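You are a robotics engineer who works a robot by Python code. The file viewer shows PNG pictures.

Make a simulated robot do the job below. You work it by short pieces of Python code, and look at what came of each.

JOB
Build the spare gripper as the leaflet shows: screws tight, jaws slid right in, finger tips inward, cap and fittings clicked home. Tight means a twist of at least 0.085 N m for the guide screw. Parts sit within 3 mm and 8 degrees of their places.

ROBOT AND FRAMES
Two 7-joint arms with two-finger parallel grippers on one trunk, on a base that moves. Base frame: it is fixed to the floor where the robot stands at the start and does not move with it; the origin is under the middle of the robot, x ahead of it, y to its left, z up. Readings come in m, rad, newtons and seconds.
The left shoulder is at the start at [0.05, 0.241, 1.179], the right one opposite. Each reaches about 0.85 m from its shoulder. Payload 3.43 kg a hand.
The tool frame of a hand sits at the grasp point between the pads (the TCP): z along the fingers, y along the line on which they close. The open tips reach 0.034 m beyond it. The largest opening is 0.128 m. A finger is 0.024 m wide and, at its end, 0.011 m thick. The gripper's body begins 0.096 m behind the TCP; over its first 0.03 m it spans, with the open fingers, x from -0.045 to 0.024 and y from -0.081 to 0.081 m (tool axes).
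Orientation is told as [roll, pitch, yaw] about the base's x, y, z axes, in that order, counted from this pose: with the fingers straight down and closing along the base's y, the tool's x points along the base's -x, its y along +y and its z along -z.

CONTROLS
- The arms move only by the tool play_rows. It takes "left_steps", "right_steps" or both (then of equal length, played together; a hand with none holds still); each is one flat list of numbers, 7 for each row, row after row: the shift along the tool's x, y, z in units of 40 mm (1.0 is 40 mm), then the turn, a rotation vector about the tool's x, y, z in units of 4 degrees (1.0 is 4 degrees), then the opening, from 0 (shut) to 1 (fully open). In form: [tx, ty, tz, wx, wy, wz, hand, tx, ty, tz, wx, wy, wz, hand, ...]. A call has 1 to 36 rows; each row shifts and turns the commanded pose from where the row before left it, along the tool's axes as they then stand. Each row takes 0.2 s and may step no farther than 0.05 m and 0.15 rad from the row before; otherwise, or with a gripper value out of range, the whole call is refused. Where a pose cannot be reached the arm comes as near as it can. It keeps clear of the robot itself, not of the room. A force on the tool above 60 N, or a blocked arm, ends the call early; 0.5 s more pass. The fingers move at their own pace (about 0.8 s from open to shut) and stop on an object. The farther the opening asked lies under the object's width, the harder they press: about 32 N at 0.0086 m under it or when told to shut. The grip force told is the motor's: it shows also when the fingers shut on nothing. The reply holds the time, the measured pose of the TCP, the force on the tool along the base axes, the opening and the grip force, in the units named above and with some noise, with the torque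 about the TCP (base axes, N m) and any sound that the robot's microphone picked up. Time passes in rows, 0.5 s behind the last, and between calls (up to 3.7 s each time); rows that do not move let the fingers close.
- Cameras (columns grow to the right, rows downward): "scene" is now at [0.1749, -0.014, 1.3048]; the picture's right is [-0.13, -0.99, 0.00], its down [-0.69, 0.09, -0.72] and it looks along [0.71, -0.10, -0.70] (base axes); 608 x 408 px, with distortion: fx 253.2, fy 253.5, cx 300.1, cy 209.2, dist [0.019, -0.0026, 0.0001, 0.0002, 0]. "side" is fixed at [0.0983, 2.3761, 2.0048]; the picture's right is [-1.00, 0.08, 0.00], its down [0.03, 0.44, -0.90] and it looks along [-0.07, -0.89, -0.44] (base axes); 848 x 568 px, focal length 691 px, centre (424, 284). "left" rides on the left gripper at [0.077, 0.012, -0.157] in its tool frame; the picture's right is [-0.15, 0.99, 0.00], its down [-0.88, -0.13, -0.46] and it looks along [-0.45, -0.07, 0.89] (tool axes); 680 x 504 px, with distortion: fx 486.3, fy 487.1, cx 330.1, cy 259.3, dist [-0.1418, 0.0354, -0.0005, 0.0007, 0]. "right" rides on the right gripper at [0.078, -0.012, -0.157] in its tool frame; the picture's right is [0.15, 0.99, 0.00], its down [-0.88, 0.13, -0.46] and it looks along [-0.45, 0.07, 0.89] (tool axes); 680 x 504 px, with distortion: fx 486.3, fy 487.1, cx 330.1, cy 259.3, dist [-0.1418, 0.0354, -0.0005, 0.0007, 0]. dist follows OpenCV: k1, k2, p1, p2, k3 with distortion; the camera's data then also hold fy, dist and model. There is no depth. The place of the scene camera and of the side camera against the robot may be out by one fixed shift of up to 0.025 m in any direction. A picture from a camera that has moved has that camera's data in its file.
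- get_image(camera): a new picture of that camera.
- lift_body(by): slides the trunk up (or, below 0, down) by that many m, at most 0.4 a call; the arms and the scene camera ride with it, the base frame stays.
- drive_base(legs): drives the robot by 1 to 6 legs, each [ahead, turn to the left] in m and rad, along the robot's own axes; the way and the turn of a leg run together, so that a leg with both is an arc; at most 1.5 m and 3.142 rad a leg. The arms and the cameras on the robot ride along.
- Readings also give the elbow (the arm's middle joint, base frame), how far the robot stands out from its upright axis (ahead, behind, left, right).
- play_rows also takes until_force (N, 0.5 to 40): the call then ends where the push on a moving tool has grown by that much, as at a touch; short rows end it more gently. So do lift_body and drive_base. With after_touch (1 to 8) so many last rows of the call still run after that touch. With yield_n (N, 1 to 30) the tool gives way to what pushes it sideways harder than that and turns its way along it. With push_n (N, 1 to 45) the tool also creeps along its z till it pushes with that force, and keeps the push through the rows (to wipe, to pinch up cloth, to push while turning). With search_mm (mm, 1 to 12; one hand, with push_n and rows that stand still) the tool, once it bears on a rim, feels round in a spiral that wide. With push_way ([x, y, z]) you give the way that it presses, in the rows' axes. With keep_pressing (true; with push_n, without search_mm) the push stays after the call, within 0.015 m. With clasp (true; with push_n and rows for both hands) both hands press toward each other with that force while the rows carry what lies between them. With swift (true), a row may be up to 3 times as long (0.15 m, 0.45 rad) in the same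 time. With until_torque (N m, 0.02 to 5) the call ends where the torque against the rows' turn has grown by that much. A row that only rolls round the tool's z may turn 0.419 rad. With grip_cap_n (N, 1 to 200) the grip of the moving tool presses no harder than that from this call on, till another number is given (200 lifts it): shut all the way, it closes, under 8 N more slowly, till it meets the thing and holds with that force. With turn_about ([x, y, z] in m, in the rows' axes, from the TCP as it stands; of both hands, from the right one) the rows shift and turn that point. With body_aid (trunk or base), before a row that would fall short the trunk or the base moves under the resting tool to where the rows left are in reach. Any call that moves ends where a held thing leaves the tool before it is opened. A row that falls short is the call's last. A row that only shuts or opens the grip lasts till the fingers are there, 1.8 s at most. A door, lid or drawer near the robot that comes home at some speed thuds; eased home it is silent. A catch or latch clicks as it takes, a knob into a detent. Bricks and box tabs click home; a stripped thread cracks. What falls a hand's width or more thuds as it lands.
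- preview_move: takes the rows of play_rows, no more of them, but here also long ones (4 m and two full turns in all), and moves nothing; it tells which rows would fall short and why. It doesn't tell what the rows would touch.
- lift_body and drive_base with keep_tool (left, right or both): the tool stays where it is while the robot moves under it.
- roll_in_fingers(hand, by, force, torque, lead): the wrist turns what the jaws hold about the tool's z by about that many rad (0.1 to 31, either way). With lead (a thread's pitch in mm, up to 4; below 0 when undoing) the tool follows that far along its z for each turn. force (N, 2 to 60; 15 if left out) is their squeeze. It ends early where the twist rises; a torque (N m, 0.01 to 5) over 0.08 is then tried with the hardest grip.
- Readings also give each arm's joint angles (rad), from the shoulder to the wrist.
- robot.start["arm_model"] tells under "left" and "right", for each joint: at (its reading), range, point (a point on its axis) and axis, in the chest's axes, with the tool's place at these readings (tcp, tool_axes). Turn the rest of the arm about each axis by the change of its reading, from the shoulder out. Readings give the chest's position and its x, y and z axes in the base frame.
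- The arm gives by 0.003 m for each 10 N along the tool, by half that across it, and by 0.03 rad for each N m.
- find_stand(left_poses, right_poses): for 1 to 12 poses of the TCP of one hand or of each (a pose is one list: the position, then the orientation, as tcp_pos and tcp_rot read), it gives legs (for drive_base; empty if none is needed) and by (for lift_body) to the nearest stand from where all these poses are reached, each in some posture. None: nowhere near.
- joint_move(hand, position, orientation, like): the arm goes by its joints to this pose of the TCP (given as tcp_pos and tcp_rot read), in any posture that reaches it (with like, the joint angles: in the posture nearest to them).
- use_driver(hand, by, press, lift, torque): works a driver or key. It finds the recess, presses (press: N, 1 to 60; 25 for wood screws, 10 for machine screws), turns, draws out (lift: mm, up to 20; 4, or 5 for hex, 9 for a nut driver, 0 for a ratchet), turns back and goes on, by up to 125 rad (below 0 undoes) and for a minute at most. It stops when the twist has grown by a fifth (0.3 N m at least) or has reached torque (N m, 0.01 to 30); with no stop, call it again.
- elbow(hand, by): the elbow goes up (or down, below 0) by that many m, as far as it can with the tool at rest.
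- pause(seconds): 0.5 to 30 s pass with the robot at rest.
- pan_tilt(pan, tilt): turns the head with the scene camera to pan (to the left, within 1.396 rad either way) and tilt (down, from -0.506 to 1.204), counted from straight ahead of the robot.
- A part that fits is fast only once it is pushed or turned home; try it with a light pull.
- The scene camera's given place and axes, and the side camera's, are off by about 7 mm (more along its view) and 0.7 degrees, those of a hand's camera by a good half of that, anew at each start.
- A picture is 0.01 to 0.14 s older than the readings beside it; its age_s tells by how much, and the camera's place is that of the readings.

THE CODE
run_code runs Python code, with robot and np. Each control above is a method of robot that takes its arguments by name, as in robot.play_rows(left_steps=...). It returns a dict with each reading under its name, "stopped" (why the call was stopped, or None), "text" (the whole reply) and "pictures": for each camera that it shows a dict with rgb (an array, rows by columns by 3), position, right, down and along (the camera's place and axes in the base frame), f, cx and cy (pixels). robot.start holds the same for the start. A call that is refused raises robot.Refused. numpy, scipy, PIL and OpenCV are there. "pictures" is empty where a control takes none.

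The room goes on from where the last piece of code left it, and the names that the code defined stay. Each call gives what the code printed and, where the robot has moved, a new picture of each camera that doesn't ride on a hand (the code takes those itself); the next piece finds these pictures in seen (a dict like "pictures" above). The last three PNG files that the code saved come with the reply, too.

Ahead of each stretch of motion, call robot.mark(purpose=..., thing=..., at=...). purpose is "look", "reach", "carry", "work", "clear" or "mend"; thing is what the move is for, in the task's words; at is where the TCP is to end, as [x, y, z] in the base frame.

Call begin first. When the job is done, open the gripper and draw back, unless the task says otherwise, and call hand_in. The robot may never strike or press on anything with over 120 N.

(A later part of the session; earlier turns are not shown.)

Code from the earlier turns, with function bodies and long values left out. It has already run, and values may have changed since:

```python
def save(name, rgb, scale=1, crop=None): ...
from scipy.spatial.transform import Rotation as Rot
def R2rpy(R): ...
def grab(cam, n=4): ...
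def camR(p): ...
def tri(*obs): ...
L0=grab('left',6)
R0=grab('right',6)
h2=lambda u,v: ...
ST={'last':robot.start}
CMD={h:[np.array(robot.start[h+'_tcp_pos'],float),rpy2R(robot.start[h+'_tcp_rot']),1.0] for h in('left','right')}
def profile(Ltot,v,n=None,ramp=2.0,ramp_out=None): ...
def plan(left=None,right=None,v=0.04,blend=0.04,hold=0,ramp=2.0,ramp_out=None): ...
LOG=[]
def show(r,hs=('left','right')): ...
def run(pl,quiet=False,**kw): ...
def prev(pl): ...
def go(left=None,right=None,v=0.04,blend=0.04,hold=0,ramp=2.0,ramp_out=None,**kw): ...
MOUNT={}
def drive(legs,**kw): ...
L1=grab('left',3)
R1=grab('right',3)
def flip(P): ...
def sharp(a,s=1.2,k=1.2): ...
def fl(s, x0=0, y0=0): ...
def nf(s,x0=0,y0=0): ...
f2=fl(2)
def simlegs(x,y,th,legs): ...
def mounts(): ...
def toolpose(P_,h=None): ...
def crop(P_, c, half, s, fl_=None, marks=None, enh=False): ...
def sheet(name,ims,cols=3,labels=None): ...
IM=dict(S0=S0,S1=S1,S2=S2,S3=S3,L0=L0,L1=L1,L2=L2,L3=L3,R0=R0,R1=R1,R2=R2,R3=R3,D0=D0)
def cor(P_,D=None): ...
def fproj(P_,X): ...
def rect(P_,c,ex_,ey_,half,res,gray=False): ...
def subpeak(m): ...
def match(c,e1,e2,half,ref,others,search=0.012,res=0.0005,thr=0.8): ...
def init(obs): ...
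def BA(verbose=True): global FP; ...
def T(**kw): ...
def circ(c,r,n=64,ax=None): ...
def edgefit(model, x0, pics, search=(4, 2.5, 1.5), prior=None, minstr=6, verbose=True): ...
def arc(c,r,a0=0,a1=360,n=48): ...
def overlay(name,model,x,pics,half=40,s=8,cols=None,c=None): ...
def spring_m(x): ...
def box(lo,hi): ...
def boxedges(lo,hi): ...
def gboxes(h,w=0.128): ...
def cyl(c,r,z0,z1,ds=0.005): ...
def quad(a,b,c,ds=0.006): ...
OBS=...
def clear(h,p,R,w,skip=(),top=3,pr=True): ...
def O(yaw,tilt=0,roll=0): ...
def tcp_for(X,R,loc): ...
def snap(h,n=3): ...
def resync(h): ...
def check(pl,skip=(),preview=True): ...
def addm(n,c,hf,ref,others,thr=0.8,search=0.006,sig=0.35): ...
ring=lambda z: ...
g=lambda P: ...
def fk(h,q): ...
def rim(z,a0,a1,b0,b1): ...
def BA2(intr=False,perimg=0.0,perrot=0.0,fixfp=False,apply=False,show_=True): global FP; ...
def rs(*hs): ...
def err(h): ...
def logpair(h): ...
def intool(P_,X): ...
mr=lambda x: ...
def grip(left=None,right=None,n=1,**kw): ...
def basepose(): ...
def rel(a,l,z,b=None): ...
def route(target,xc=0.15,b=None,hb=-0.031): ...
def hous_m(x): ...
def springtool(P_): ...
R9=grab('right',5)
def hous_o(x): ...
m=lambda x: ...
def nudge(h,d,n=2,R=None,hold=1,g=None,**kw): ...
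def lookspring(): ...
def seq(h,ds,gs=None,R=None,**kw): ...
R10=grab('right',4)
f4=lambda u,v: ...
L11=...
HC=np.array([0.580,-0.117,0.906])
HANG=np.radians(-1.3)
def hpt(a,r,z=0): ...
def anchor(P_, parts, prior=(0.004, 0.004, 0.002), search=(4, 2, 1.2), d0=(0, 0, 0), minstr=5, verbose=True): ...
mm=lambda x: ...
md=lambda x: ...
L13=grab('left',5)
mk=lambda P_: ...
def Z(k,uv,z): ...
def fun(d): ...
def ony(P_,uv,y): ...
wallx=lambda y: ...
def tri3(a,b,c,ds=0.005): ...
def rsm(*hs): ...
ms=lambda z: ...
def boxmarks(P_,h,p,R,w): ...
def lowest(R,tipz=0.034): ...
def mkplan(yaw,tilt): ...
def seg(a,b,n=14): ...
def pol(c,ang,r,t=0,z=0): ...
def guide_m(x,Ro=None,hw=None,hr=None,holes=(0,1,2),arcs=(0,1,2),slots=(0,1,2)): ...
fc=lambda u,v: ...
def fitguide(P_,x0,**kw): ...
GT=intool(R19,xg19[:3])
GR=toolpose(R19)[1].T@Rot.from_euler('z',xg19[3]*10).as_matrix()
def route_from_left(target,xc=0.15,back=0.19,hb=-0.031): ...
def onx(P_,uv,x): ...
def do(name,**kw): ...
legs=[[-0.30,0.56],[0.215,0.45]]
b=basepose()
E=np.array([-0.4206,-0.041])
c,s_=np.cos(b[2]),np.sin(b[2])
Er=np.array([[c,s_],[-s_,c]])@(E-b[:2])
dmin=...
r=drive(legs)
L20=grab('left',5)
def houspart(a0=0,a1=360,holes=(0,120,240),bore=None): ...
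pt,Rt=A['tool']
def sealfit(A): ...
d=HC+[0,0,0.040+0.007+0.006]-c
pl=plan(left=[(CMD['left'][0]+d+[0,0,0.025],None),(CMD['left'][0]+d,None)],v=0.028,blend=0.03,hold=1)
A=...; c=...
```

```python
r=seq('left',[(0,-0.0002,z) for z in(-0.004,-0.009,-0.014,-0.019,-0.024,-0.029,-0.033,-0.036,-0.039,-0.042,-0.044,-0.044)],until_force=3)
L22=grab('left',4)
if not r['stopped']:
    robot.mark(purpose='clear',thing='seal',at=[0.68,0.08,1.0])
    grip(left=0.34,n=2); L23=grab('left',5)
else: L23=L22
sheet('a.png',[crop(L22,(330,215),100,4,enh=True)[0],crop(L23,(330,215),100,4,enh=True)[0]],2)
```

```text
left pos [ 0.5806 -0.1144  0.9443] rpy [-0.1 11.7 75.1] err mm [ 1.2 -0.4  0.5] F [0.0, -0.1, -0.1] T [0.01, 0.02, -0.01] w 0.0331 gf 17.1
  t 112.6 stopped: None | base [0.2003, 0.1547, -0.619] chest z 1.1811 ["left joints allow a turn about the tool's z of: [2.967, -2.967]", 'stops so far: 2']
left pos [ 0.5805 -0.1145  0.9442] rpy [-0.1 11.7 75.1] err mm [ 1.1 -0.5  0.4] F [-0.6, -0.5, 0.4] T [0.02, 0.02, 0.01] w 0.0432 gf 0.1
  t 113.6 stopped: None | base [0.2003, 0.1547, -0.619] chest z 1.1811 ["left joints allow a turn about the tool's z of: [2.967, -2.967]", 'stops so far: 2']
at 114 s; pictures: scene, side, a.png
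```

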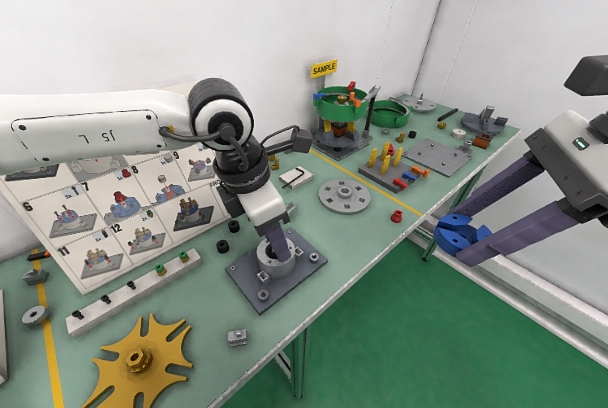

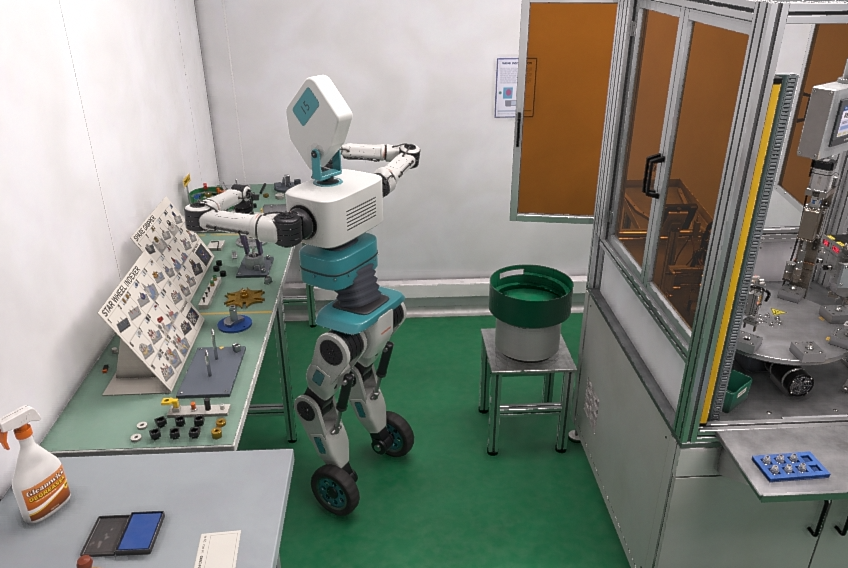

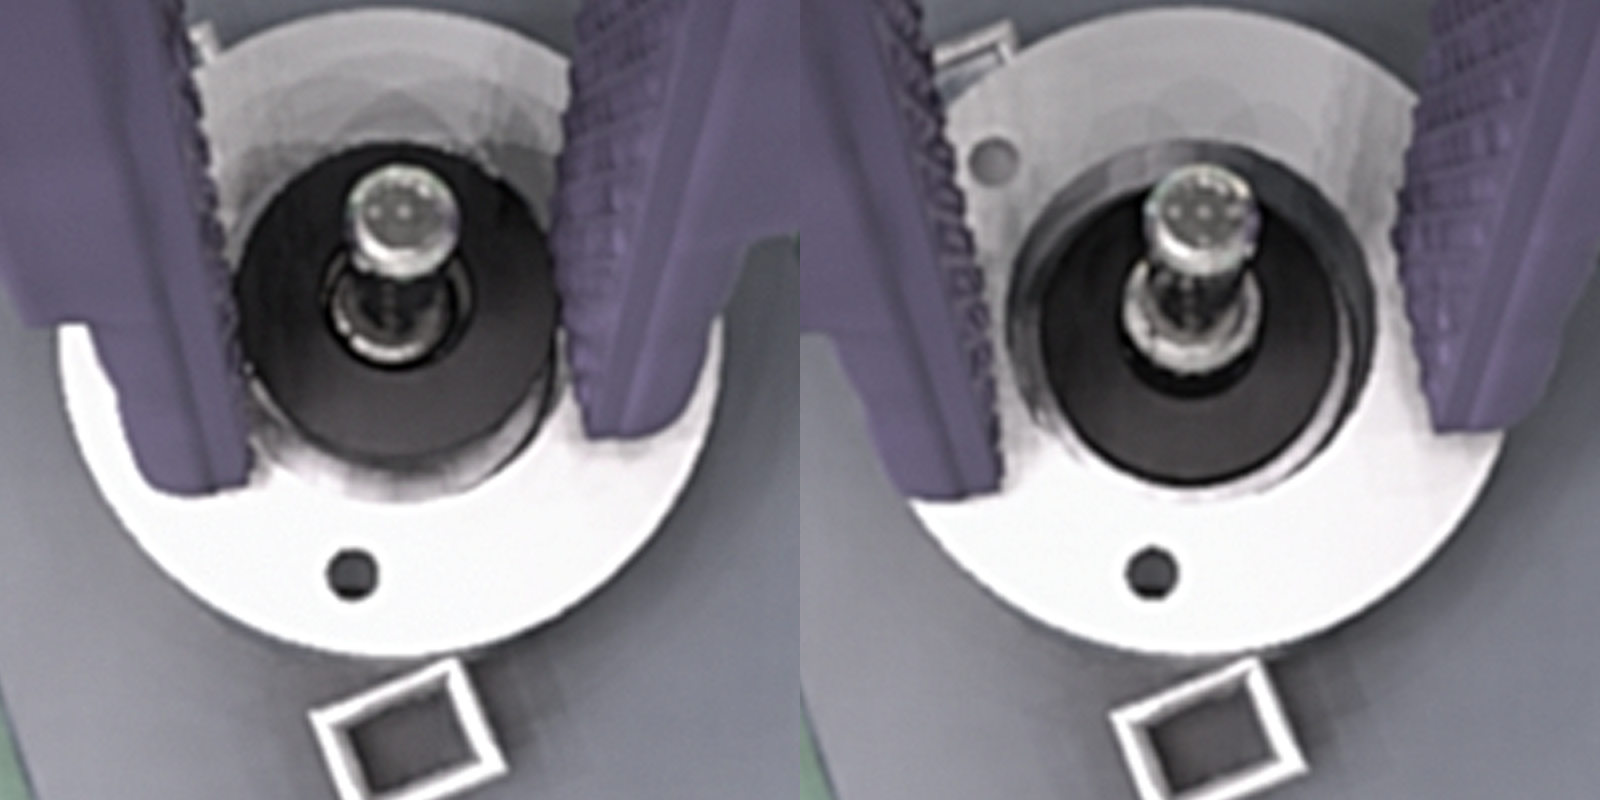

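```python
A=anchor(L23,houspart(170,340,holes=(120,240)))
xq=edgefit(lambda x:[(arc((x[0],x[1],x[2]),0.0168,180,330),)],[HC[0],HC[1],HC[2]-0.005],[A],search=(3,1.5,1.2),prior=[0.0004,0.0004,1]); print('seal top rel housing',(xq-HC)*1e3)
def RZ(a): return Rot.from_euler('z',a).as_matrix()
R20=grab('right',4); p,R=toolpose(R20); Gw=R@GR; c=p+R@GT
xg=fitguide(R20,[c[0],c[1],c[2],np.arctan2(Gw[1,0],Gw[0,0])/10]); print('guide in tool',intool(R20,xg[:3]),GT,np.degrees(xg[3]*10),np.degrees(np.arctan2(Gw[1,0],Gw[0,0])))
Rgt=RZ(HANG+2*np.pi/3)@GR.T; print(np.degrees(R2rpy(Rgt)))
tg=tcp_for(HC+[0,0,0.024+0.047],Rgt,GT)
IM['L20']=L20
scr=[T(L8=f2(*a),L1=f2(*b)) for a,b in(((1181,752),(647,390)),((1157,632),(573,398)),((1135,524),(500,406)))]; print(scr)
SCR=[s_[0] for s_ in scr]
OBS['rod']=cyl(HC,0.006,0.906,0.947); OBS['housing']=cyl(HC,0.036,0.862,0.906)
OBS['leaflet']=quad((0.7585,-0.235,0.852),(0.7715,0.18,0.852),(0.909,-0.24,1.113),0.006)
Rsc=O(88.5,0)
pl=plan(left=[(CMD['left'][0]+[0,0.004,0.055],None,0.3),((0.66,0.04,1.01),O(85,4),0.2),(np.r_[SCR[0][:2],SCR[0][2]+0.034+0.025],Rsc,0.17)],blend=0.04,v=0.035,ramp=2.5)
pr=plan(right=[((0.48,-0.22,1.04),O(-125,25)),(tg+[-0.005,-0.01,0.02],Rgt),(tg,Rgt)],blend=0.05,v=0.03,ramp=2.5,hold=1)
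pr['right']=[tuple(CMD['right'])]*3+pr['right']; pl['left']+=[pl['left'][-1]]*(len(pr['right'])-len(pl['left'])); pl.update(pr)
pc=dict(pl); pc['right']=[(p,R,0.56) for p,R,g in pl['right']]
if check(pc):
    robot.mark(purpose='carry',thing='guide',at=list(map(float,tg-[0,0,0.047])))
    run(pl); R24=grab('right',6); L24=grab('left',6); S24=grab('scene',6)
    save('a.png',crop(R24,(330,230),(130,120),4.5)[0]); save('b.png',crop(L24,(330,200),(150,130),4.5,enh=True)[0])
```

```text
fit [-0.00109, 0.00167, -0.00074] sd(mm) [0.04 0.03 0.27] n 96 med px 0.08
fit [0.58007, -0.11699, 0.89282] sd(mm) [0.12 0.16 1.53] n 51 med px 0.08
seal top rel housing [  0.0725   0.0071 -13.1799]
fit [0.34825, -0.28635, 1.02327, 0.14738] sd(mm) [0.03 0.03 0.16 0.11] n 158 med px 0.21
guide in tool [ 0.0006 -0.      0.0196] [0.0012 0.0001 0.0189] 84.44402968227574 83.83596236344842
[   0.3854   25.0165 -112.9331]
[(array([0.7072, 0.1105, 0.8879]), [[-0.3, 0.2], [-0.1, -0.2]]), (array([0.7082, 0.1502, 0.8871]), [[-0.5, 0.3], [-0.2, -0.3]]), (array([0.7095, 0.1896, 0.8864]), [[-0.4, 0.3], [-0.1, -0.3]])]
left 17 rows; min clearance [(9.0, 'housing', 4, 0), (12.9, 'rod', 7, 1), (21.1, 'rod', 4, 2)]
right 17 rows; min clearance [(32.2, 'rod', 7, 15), (32.2, 'rod', 7, 16), (34.8, 'rod', 4, 14)]
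every row is in reach
left pos [0.7102 0.1098 0.947 ] rpy [-0.1  0.  88.5] err mm [ 3.  -0.7  0.1] F [0.0, -0.1, -0.4] T [-0.02, -0.01, -0.02] w 0.022 gf 0.1
right pos [ 0.5769 -0.1257  0.9941] rpy [   0.1   24.8 -113.1] err mm [ 0.7 -0.4  0.5] F [-0.1, -0.7, -2.2] T [-0.04, 0.02, 0.02] w 0.0714 gf 32.2
  t 117.2 stopped: None | base [0.2003, 0.1547, -0.619] chest z 1.181 ["left joints allow a turn about the tool's z of: [2.967, -2.967]", "right joints allow a turn about the tool's z of: [4.363, -2.269]", 'stops so far: 2']
at 117 s; pictures: scene, side, a.png, b.png
```

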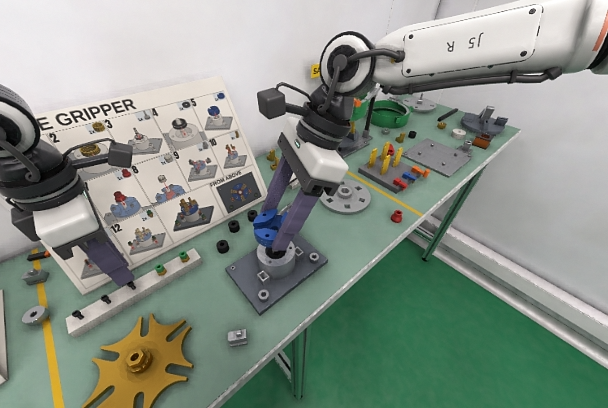

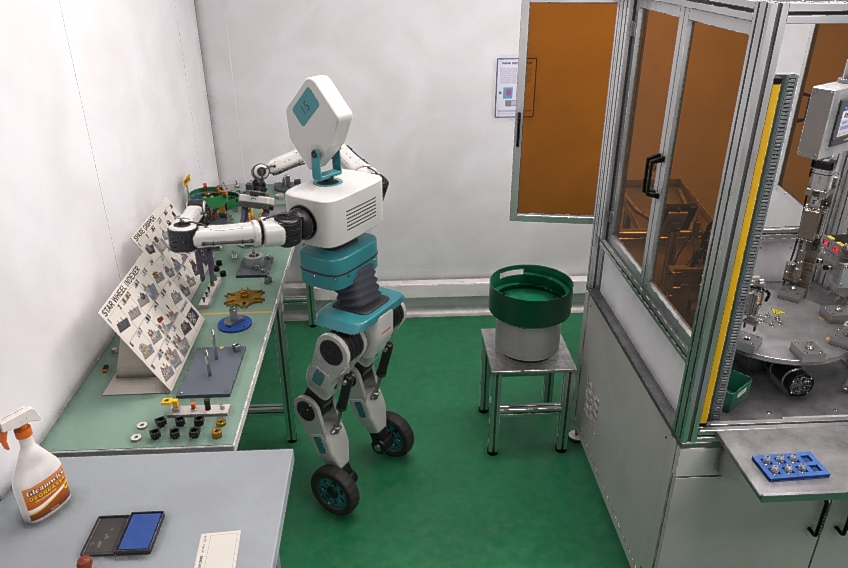

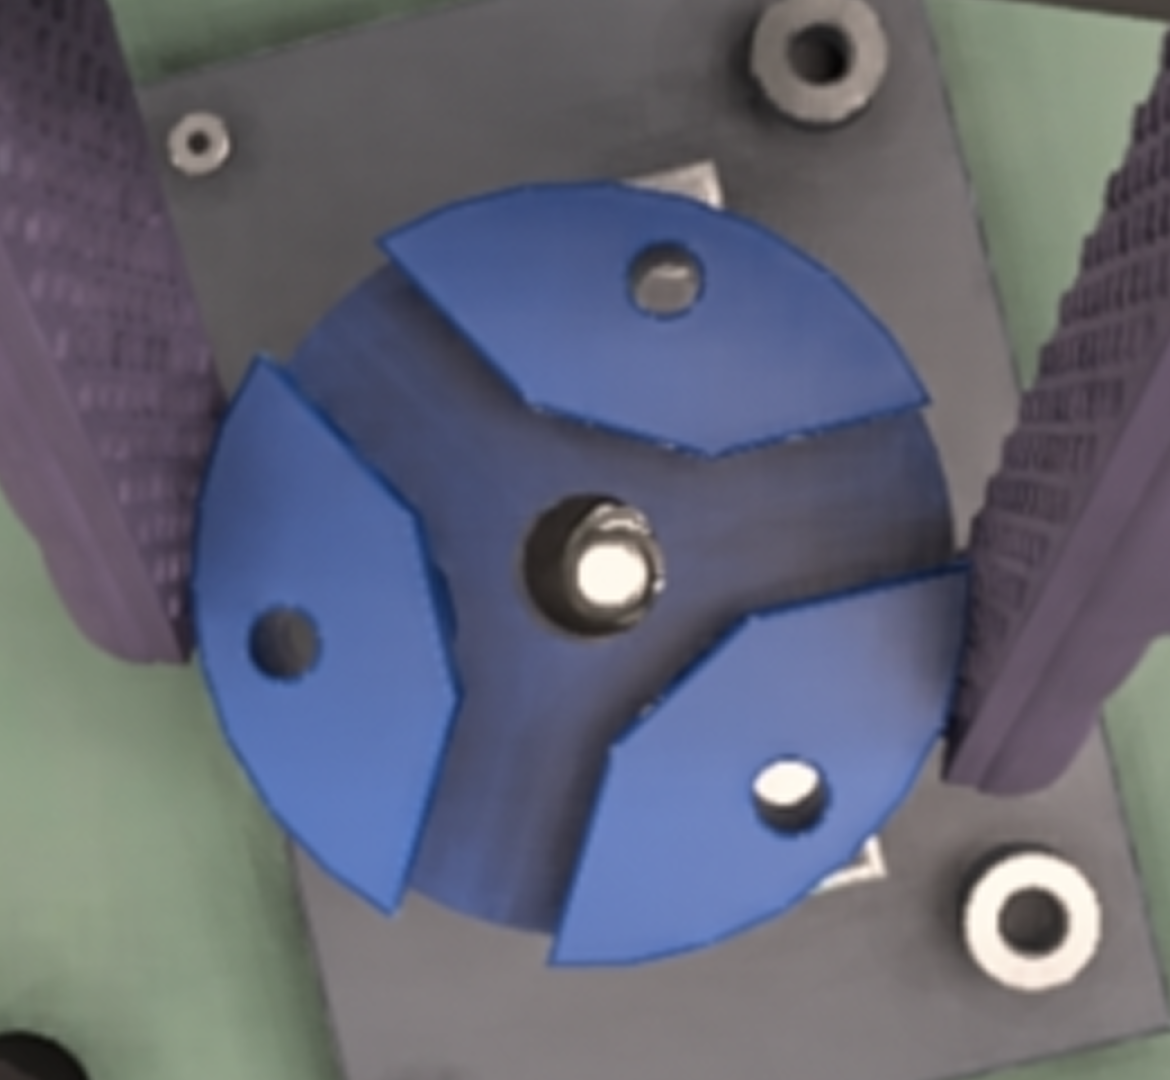

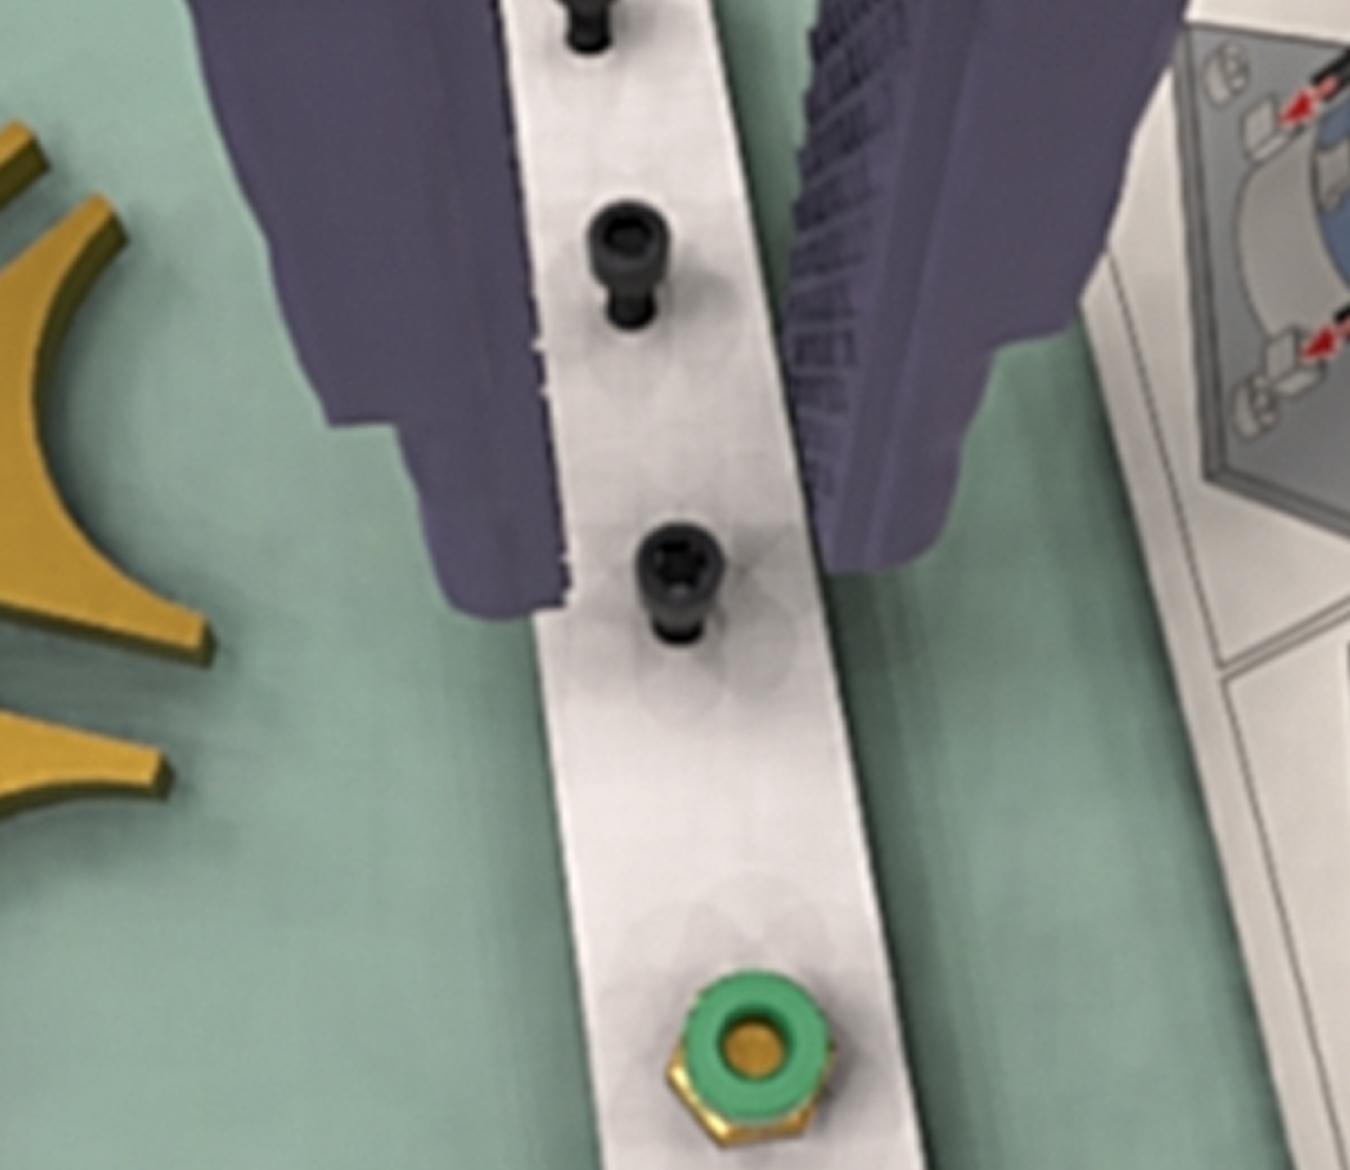

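```python
AN={}
AN['R1']=anchor(R1,houspart(bore=(0,360)),verbose=False); AN['R0']=anchor(R0,houspart(60,300,bore=(0,360)),verbose=False)
AN['L20']=anchor(L20,houspart(-60,200,bore=(0,360)),verbose=False); AN['L1']=anchor(L1,houspart(120,350,holes=(120,240),bore=(0,360)),verbose=False)
AN['R10']=anchor(R10,[(arc(HC,0.02),),(arc(hpt(120,0.028),0.0028,n=14),),(arc(hpt(240,0.028),0.0028,n=14),),(arc(HC,0.036,60,150),),(arc(HC,0.036,230,300),)],verbose=False)
AN['L13']=anchor(L13,[(arc(HC,0.036,150,390,80),),(arc(hpt(0,0.028),0.0028,n=14),),(arc(hpt(240,0.028),0.0028,n=14),)],verbose=False)
AN['L23']=anchor(L23,houspart(170,340,holes=(120,240)),verbose=False)
AN['L11']=anchor(L11,[(arc(HC,0.036,135,405,80),),(arc(hpt(0,0.028),0.0028,n=14),),(arc(hpt(240,0.028),0.0028,n=14),)],verbose=False)
AN['R9']=anchor(R9,[(m[0],) for m in hous_o(HC)],verbose=False)
AN['L0']=anchor(L0,houspart(bore=(0,360)),verbose=False)
for k in AN: print(k,AN[k]['shift']*1e3)
def hloc(a,b,z): return HC+RZ(HANG)@np.array([a,b,0])+[0,0,z]
def tohl(X): return RZ(-HANG)@(np.array(X)-HC)
def tria(**kw):
    X,res=tri(*[(AN[k],uv) for k,uv in kw.items()]); return X,tohl(X),[r.tolist() for r in res]
p1=tria(R1=f2(485,795),R0=h2(779,598),L20=f2(728,750),L1=f2(1021,655)); print('port L',p1)
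p2=tria(R1=f2(742,845),R0=h2(563,563),L1=f2(1246,622),L11=f2(1246,622) ) if 0 else tria(R1=f2(742,845),R0=h2(563,563),L1=f2(1246,622)); print('port R',p2)
pm=lambda x:[(arc(x[:3],x[3],n=30),),(arc(x[:3],x[4],n=20),)]
xp1=edgefit(pm,np.r_[p1[0],0.009,0.0045],[AN[k] for k in('R1','R0','L20','L1')],search=(1.5,1.2,1.0)); print(tohl(xp1[:3]))
xp2=edgefit(pm,np.r_[p2[0],0.009,0.0045],[AN[k] for k in('R1','R0','L1','R10')],search=(1.5,1.2,1.0)); print(tohl(xp2[:3]))
def rectp(c,ang,hx,hy,n=10,t=0.8):
    R=RZ(ang); P=lambda a,b:np.array(c)+R@np.array([a,b,0])
    return [seg(P(hx,-hy*t),P(hx,hy*t),n),seg(P(hx*t,hy),P(-hx*t,hy),n),seg(P(-hx,hy*t),P(-hx,-hy*t),n),seg(P(-hx*t,-hy),P(hx*t,-hy),n)]
hm=lambda x:[(q,) for q in rectp(x[:3],HANG,x[3],x[4])]+[(q,) for q in rectp(x[:3],HANG,x[5],x[6])]
h1=tria(R0=h2(737,640),L20=f2(829,773),L1=f2(1047,592)); h2_=tria(R0=h2(589,618),R1=f2(711,775)); print(h1,h2_)
xh2=edgefit(hm,np.r_[h2_[0],0.009,0.007,0.007,0.005],[AN[k] for k in('R1','R0','L11','L13','R10','R9')],search=(2,1.2,1.0)); print(tohl(xh2[:3]))
xh1=edgefit(hm,np.r_[h1[0],xh2[3:]],[AN[k] for k in('R0','L20','L1','L0')],search=(1.5,1.2,1.0)); print(tohl(xh1[:3]))
overlay('a.png',hm,xh2,[AN[k] for k in('L11','L13','R10')],half=32,s=8)
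overlay('b.png',pm,xp1,[AN[k] for k in('R1','L20','L1')],half=22,s=11)
```

```text
R1 [-0.2008  0.9274  1.3358]
R0 [-0.0363  0.8056  1.279 ]
L20 [-0.7537  2.7958 -0.5051]
L1 [0.129  1.5789 1.1539]
R10 [ 0.095  -0.3177  0.973 ]
L13 [-1.5475  0.8621  0.0308]
L23 [-1.0874  1.6706 -0.7445]
L11 [-1.1429  0.1975 -0.0734]
R9 [-1.2824  0.4988 -1.1813]
L0 [-2.0368  1.9896  1.0444]
port L (array([ 0.5395, -0.0544,  0.8718]), array([-0.0419,  0.0617, -0.0342]), [[0.1, -0.0], [-0.3, -0.1], [0.6, -0.1], [0.2, 0.4]])
port R (array([ 0.5362, -0.1777,  0.8723]), array([-0.0424, -0.0617, -0.0337]), [[0.3, 0.1], [-0.2, -0.1], [-0.0, 0.0]])
fit [0.53964, -0.05434, 0.87386, 0.00936, 0.00462] sd(mm) [0.05 0.05 0.17 0.04 0.06] n 197 med px 0.12
[-0.0418  0.0617 -0.0321]
fit [0.53664, -0.17769, 0.87384, 0.00939, 0.00437] sd(mm) [0.08 0.08 0.17 0.06 0.08] n 158 med px 0.13
[-0.042  -0.0617 -0.0322]
(array([ 0.5667, -0.0739,  0.8793]), array([-0.0143,  0.0428, -0.0267]), [[-0.4, 0.1], [0.7, 0.3], [0.1, 0.1]]) (array([ 0.5646, -0.1589,  0.8803]), array([-0.0144, -0.0422, -0.0257]), [[-0.1, -0.0], [0.1, 0.0]])
fit [0.56483, -0.1591, 0.87992, 0.00918, 0.0072, 0.0074, 0.00542] sd(mm) [0.03 0.03 0.26 0.03 0.03 0.04 0.04] n 427 med px 0.26
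[-0.0142 -0.0424 -0.0261]
fit [0.56683, -0.0741, 0.87958, 0.00959, 0.00743, 0.00672, 0.00449] sd(mm) [0.07 0.06 0.16 0.07 0.07 0.06 0.09] n 292 med px 0.24
[-0.0141  0.0426 -0.0264]
at 117 s; pictures: a.png, b.png
```

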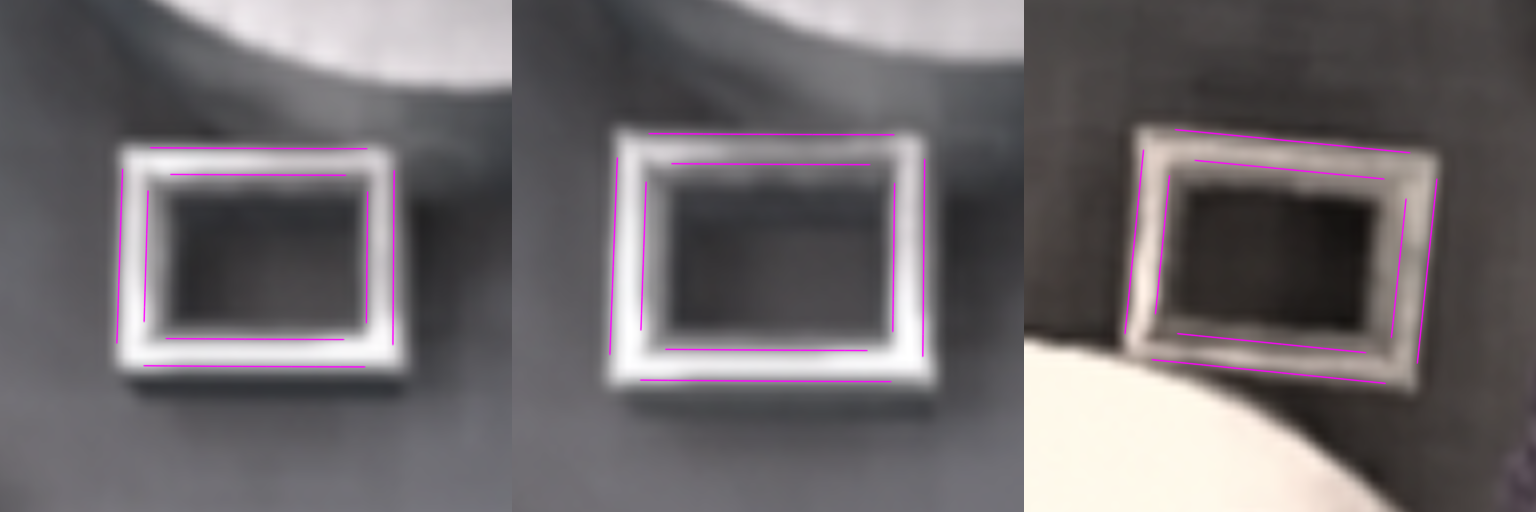

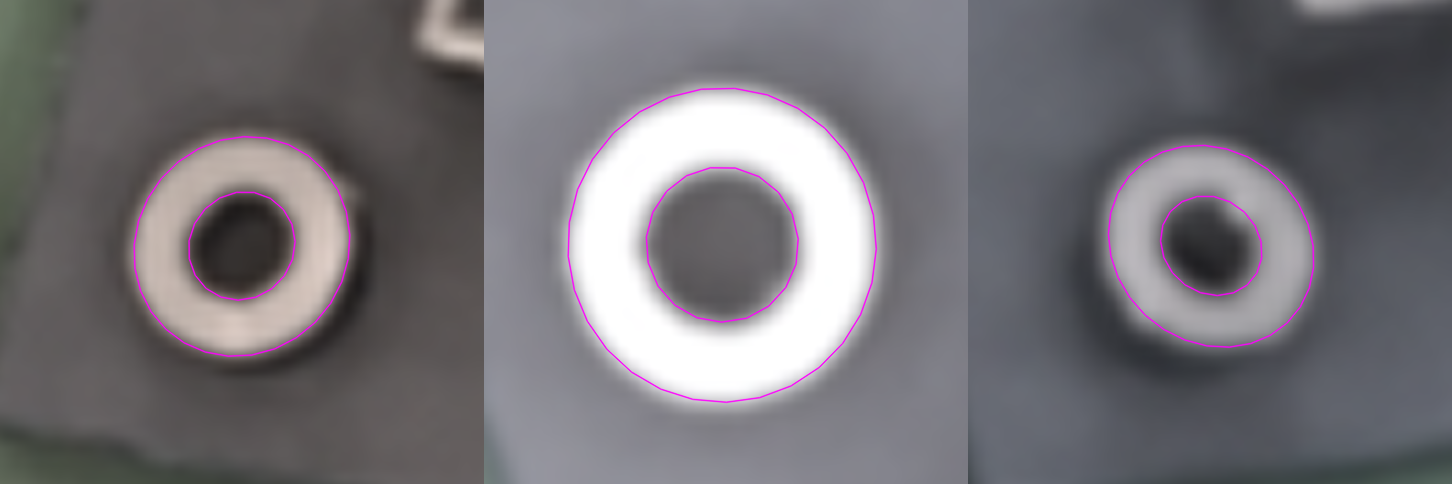

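```python
PORT=[hloc(-0.042,0.0617,-0.032),hloc(-0.042,-0.0617,-0.032)]; HOLD=[hloc(-0.0142,0.0425,-0.0262),hloc(-0.0142,-0.0425,-0.0262)]
def portparts(ix=(0,1)): return [(arc(PORT[i],0.0094,n=36),) for i in ix]
def anchor4(P_,parts,prior=(0.004,0.004,0.002,0.0005),search=(5,2,1.2),minstr=5,verbose=True):
    Q=cor(P_)
    def m(x): return [((pt[0]-HC)@RZ(x[3]*10).T+HC+x[:3],)+tuple(pt[1:]) for pt in parts]
    d=edgefit(m,np.zeros(4),[Q],search=search,prior=prior,verbose=verbose,minstr=minstr)
    Ri=RZ(-d[3]*10); Q=dict(Q); Q['position']=Ri@(Q['position']-d[:3]-HC)+HC
    Rn=Ri@camR(Q); Q['right'],Q['down'],Q['along']=Rn.T; Q['corrected']=True; Q['shift']=d
    if P_['cam'] in MOUNT: p,R=toolpose(P_); Q['tool']=(Ri@(p-d[:3]-HC)+HC,Ri@R)
    return Q
A=anchor4(R24,portparts())
pt,Rt=A['tool']; c=pt+Rt@GT
xg=fitguide(A,[c[0],c[1],c[2],HANG/10]); print('guide top - HC mm',(xg[:3]-HC)*1e3,'angle err',np.degrees(xg[3]*10-HANG))
xch=edgefit(lambda x:[(arc((x[0],x[1],xg[2]-0.017),x[2]),)],[xg[0],xg[1],0.0072],[A],search=(1.5,1.2,1.0),minstr=3); print('centre hole',(xch[:2]-HC[:2])*1e3)
xr=edgefit(lambda x:[(arc((x[0],x[1],HC[2]+0.04),x[2]),)],[HC[0],HC[1],0.0037],[A],search=(1.5,1.2,1.0)); print('rod top',(xr[:2]-HC[:2])*1e3)
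```

```text
fit [-0.00141, 0.00011, -0.00054, 0.00013] sd(mm) [0.07 0.07 0.27 0.1 ] n 76 med px 0.18
fit [0.58023, -0.1184, 0.97786, -0.00329] sd(mm) [0.03 0.03 0.19 0.13] n 159 med px 0.28
guide top - HC mm [ 0.2254 -1.404  71.8581] angle err -0.5832979976524886
fit [0.57986, -0.11862, 0.00699] sd(mm) [0.05 0.05 0.04] n 42 med px 0.13
centre hole [-0.1353 -1.6153]
fit [0.57953, -0.11704, 0.00325] sd(mm) [0.06 0.05 0.04] n 37 med px 0.12
rod top [-0.474  -0.0352]
at 117 s; pictures: none, as the robot has not moved
```

```python
def movepart(h,c,d,dang=0,n=None,v=0.008,first=0.35,hold=1,**kw):
    # shift the held part's point c (base frame, as the command sees it) by d and turn it about the vertical
    p0,R0_,g=CMD[h]; d=np.array(d,float); n=n or max(2,int(np.ceil(np.linalg.norm(d)/v))+1); ss=profile(1.0,1,n,1.5); ps=[]
    for s_ in ss:
        k=min(1,s_/first); Rz_=RZ(dang*k); ps.append((c+Rz_@(p0-c)+d*[k,k,s_],Rz_@R0_,g))
    return run({h:ps+[ps[-1]]*hold},**kw)
c=CMD['right'][0]+CMD['right'][1]@GT
r=movepart('right',c,(-0.0001,0.0015,-0.034),np.radians(0.55),v=0.007,until_force=4)
def lookguide():
    P_=grab('right',5); A=anchor4(P_,portparts()); pt,Rt=A['tool']; c=pt+Rt@GT
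    xg=fitguide(A,[c[0],c[1],c[2],HANG/10]); print('guide top - HC mm',(xg[:3]-HC)*1e3,'angle err',np.degrees(xg[3]*10-HANG))
    save('a.png',crop(A,(330,230),(130,130),4.5,enh=True)[0]); return A,xg
A,xg=lookguide()
```

```text
right pos [ 0.5761 -0.1238  0.9606] rpy [   0.    24.9 -112.6] err mm [-0.1  0.   1. ] F [-0.1, -0.7, -1.8] T [-0.02, 0.0, 0.02] w 0.0714 gf 32.4
  t 119.1 stopped: None | base [0.2003, 0.1547, -0.619] chest z 1.1809 ["right joints allow a turn about the tool's z of: [4.363, -2.269]", 'stops so far: 2']
fit [-0.00199, 0.00022, -0.0005, 0.00025] sd(mm) [0.07 0.09 0.29 0.11] n 61 med px 0.2
fit [0.57955, -0.11653, 0.94376, -0.00231] sd(mm) [0.03 0.03 0.19 0.12] n 138 med px 0.22
guide top - HC mm [-0.4471  0.4676 37.7566] angle err -0.022642471252410288
at 119 s; pictures: scene, side, a.png
```

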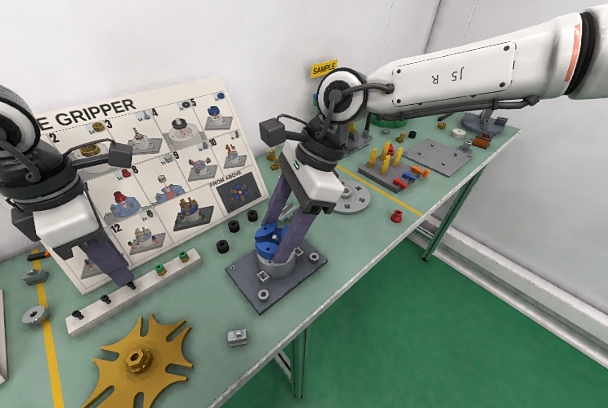

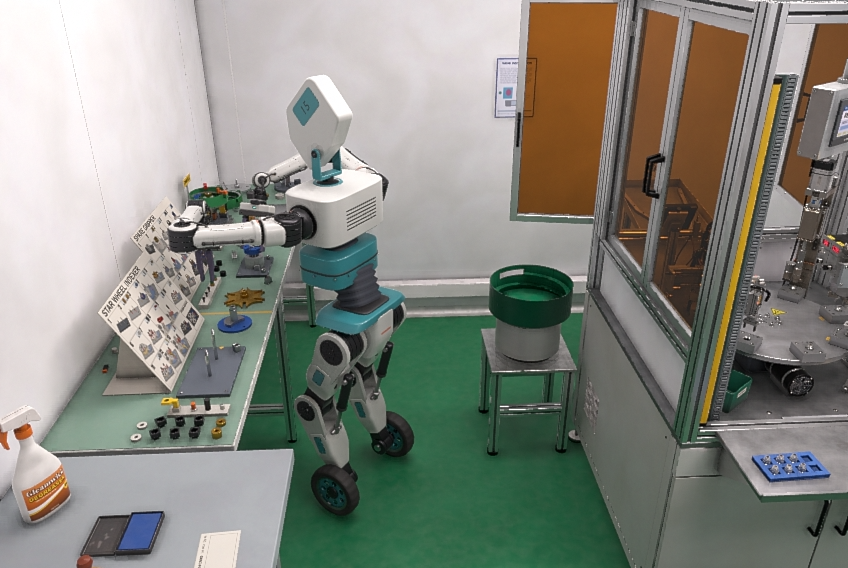

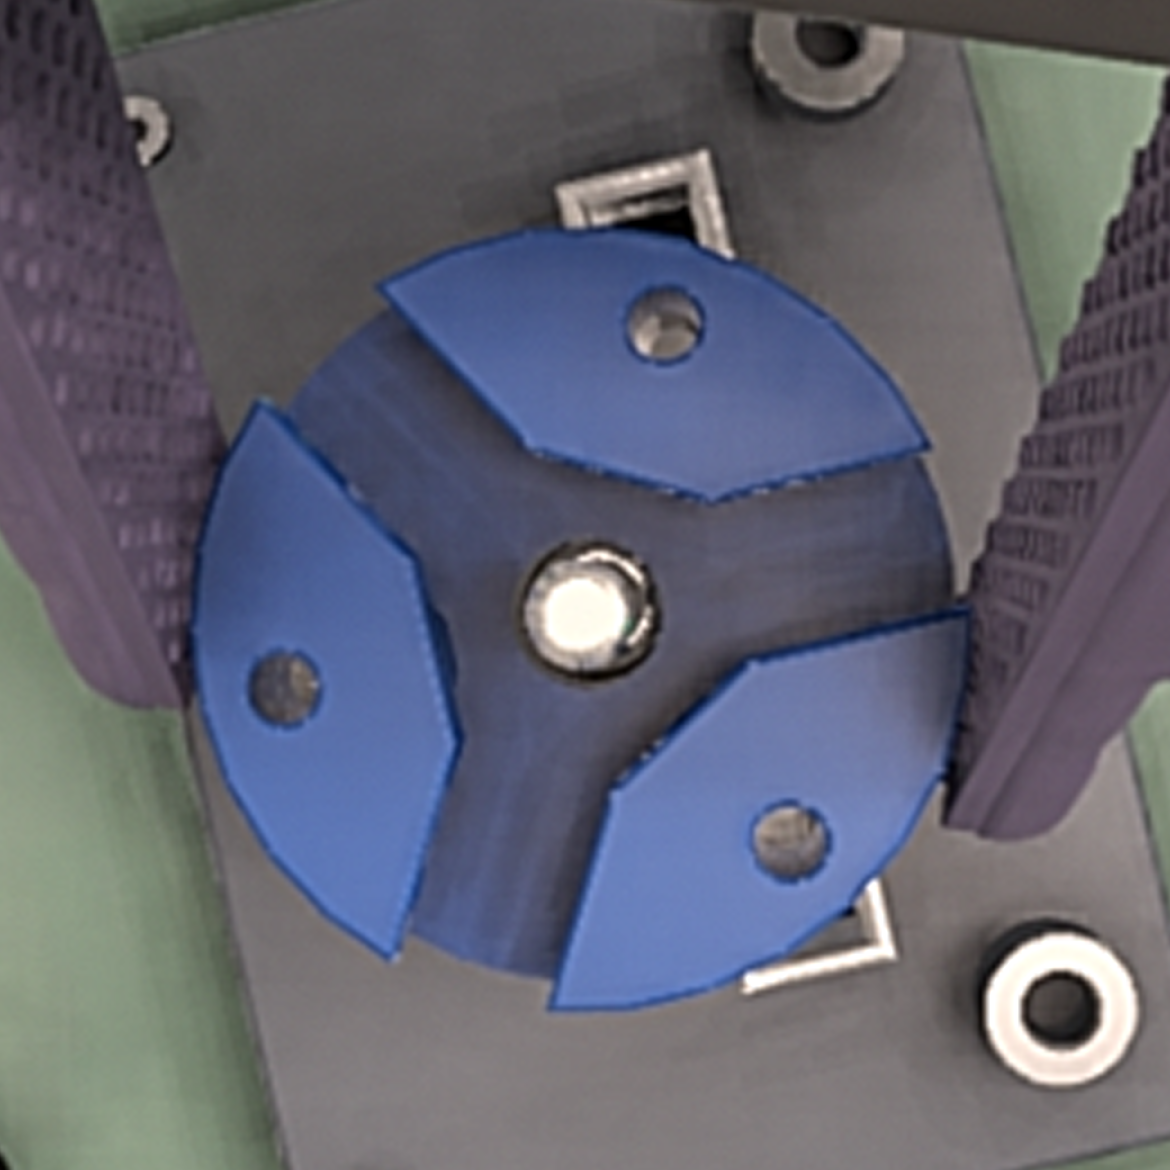

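```python
keep=[x.copy() if hasattr(x,'copy') else x for x in CMD['right']]
r=seq('right',[(0.0005,-0.00035,z) for z in(-0.002,-0.004,-0.006,-0.008,-0.010,-0.012,-0.0135,-0.015,-0.0165,-0.018)],until_force=5)
A,xg=lookguide()
```

```text
right pos [ 0.5759 -0.1244  0.9424] rpy [   0.1   25.  -112.6] err mm [-0.8 -0.2  0.8] F [-0.4, 0.6, 0.2] T [0.04, -0.05, 0.0] w 0.0714 gf 32.3
  t 121.4 stopped: None | base [0.2003, 0.1547, -0.619] chest z 1.181 ["right joints allow a turn about the tool's z of: [4.363, -2.269]", 'stops so far: 2']
fit [-0.00243, -0.00055, -0.00064, 6e-05] sd(mm) [0.09 0.08 0.3  0.12] n 55 med px 0.3
fit [0.58017, -0.11709, 0.92556, -0.00315] sd(mm) [0.04 0.03 0.2  0.13] n 155 med px 0.29
guide top - HC mm [ 0.171  -0.0905 19.5554] angle err -0.5037947481775819
at 121 s; pictures: scene, side, a.png
```

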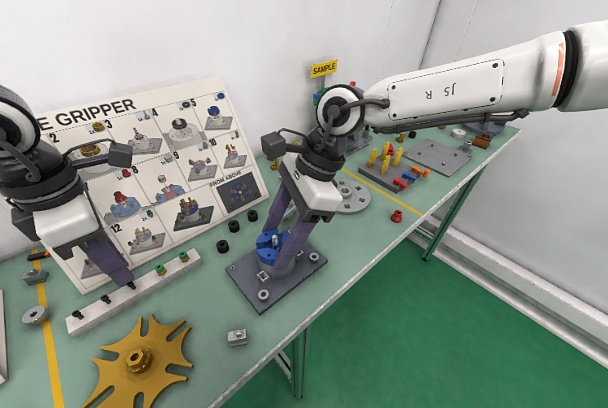

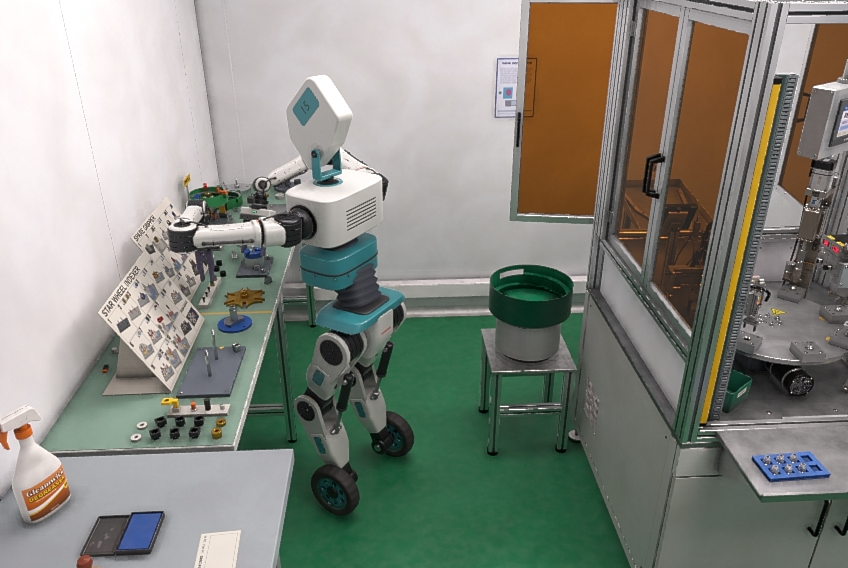

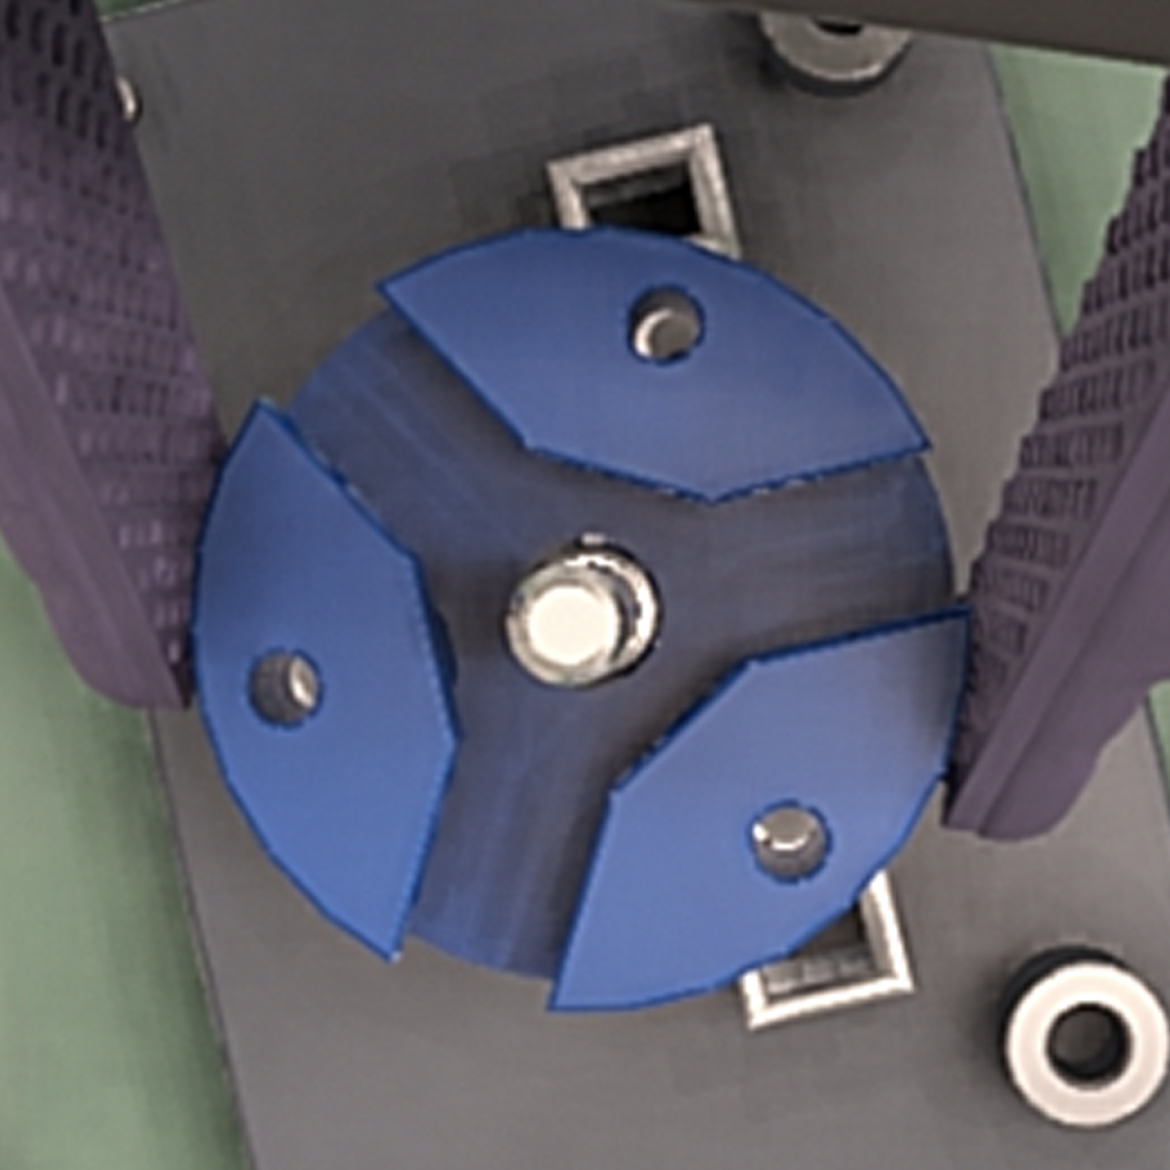

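```python
robot.mark(purpose='work',thing='guide',at=[0.576,-0.124,0.941])
keep=[x.copy() if hasattr(x,'copy') else x for x in CMD['right']]
r=seq('right',[(0,0,z) for z in(-0.001,-0.002,-0.003,-0.004,-0.005)],until_force=7)
R25=grab('right',8)
def holdparts(which=(0,1),sides=None):
    out=[]
    for i in which:
        R4_=rectp(HOLD[i],HANG,0.0093,0.0073)
        out+=[(q,) for j,q in enumerate(R4_) if sides is None or j in sides[i]]
    return out
A=anchor4(R25,portparts((0,))+holdparts(sides={0:(1,2),1:(2,3)})); pt,Rt=A['tool']; c=pt+Rt@GT
def guide_h(x): return [(arc(pol(x[:3],x[3]*10+k*2*np.pi/3,0.028),x[4],n=24),) for k in range(3)]
xg=edgefit(guide_h,[c[0],c[1],c[2],HANG/10,0.0033],[A],search=(2,1.2,1.0),minstr=3); print((xg[:3]-HC)*1e3,np.degrees(xg[3]*10-HANG))
ims=[]
for a in(0,120,240):
    ims.append(crop(A,fproj(A,hpt(a,0.028,0.02))[0],14,18,marks=[fproj(A,arc(hpt(a,0.028),0.0027)),fproj(A,arc(pol(xg[:3],xg[3]*10+np.radians(a),0.028),xg[4]))])[0])
for a in(0,120,240): ims.append(crop(A,fproj(A,hpt(a,0.028,0.02))[0],14,18,enh=True)[0])
sheet('a.png',ims,3)
```

```text
right pos [ 0.5757 -0.1245  0.9423] rpy [   0.3   25.1 -112.5] err mm [-1.  -0.3  5.7] F [0.6, -0.5, 1.2] T [-0.04, -0.04, 0.01] w 0.0714 gf 32.0
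  t 123.0 stopped: stopped in row 5 (right hand): the force on the tool changed by as much as was asked; the commanded pose now lies on the row's line, as far along as the tool got | base [0.2003, 0.1547, -0.619] chest z 1.1809 ["right joints allow a turn about the tool's z of: [4.363, -2.269]", 'stops so far: 2', "stopped in row 5 (right hand): the force on the tool changed by as much as was asked; the commanded pose now lies on the row's line, as far along as the tool got"]
fit [-0.00088, -0.00114, -0.00172, -0.00017] sd(mm) [0.05 0.06 0.21 0.09] n 80 med px 0.16
fit [0.58019, -0.11697, 0.92572, -0.0015, 0.00364] sd(mm) [0.05 0.05 0.37 0.17 0.04] n 59 med px 0.17
[ 0.195   0.0258 19.7248] 0.4425209138467791
at 123 s; pictures: scene, side, a.png
```

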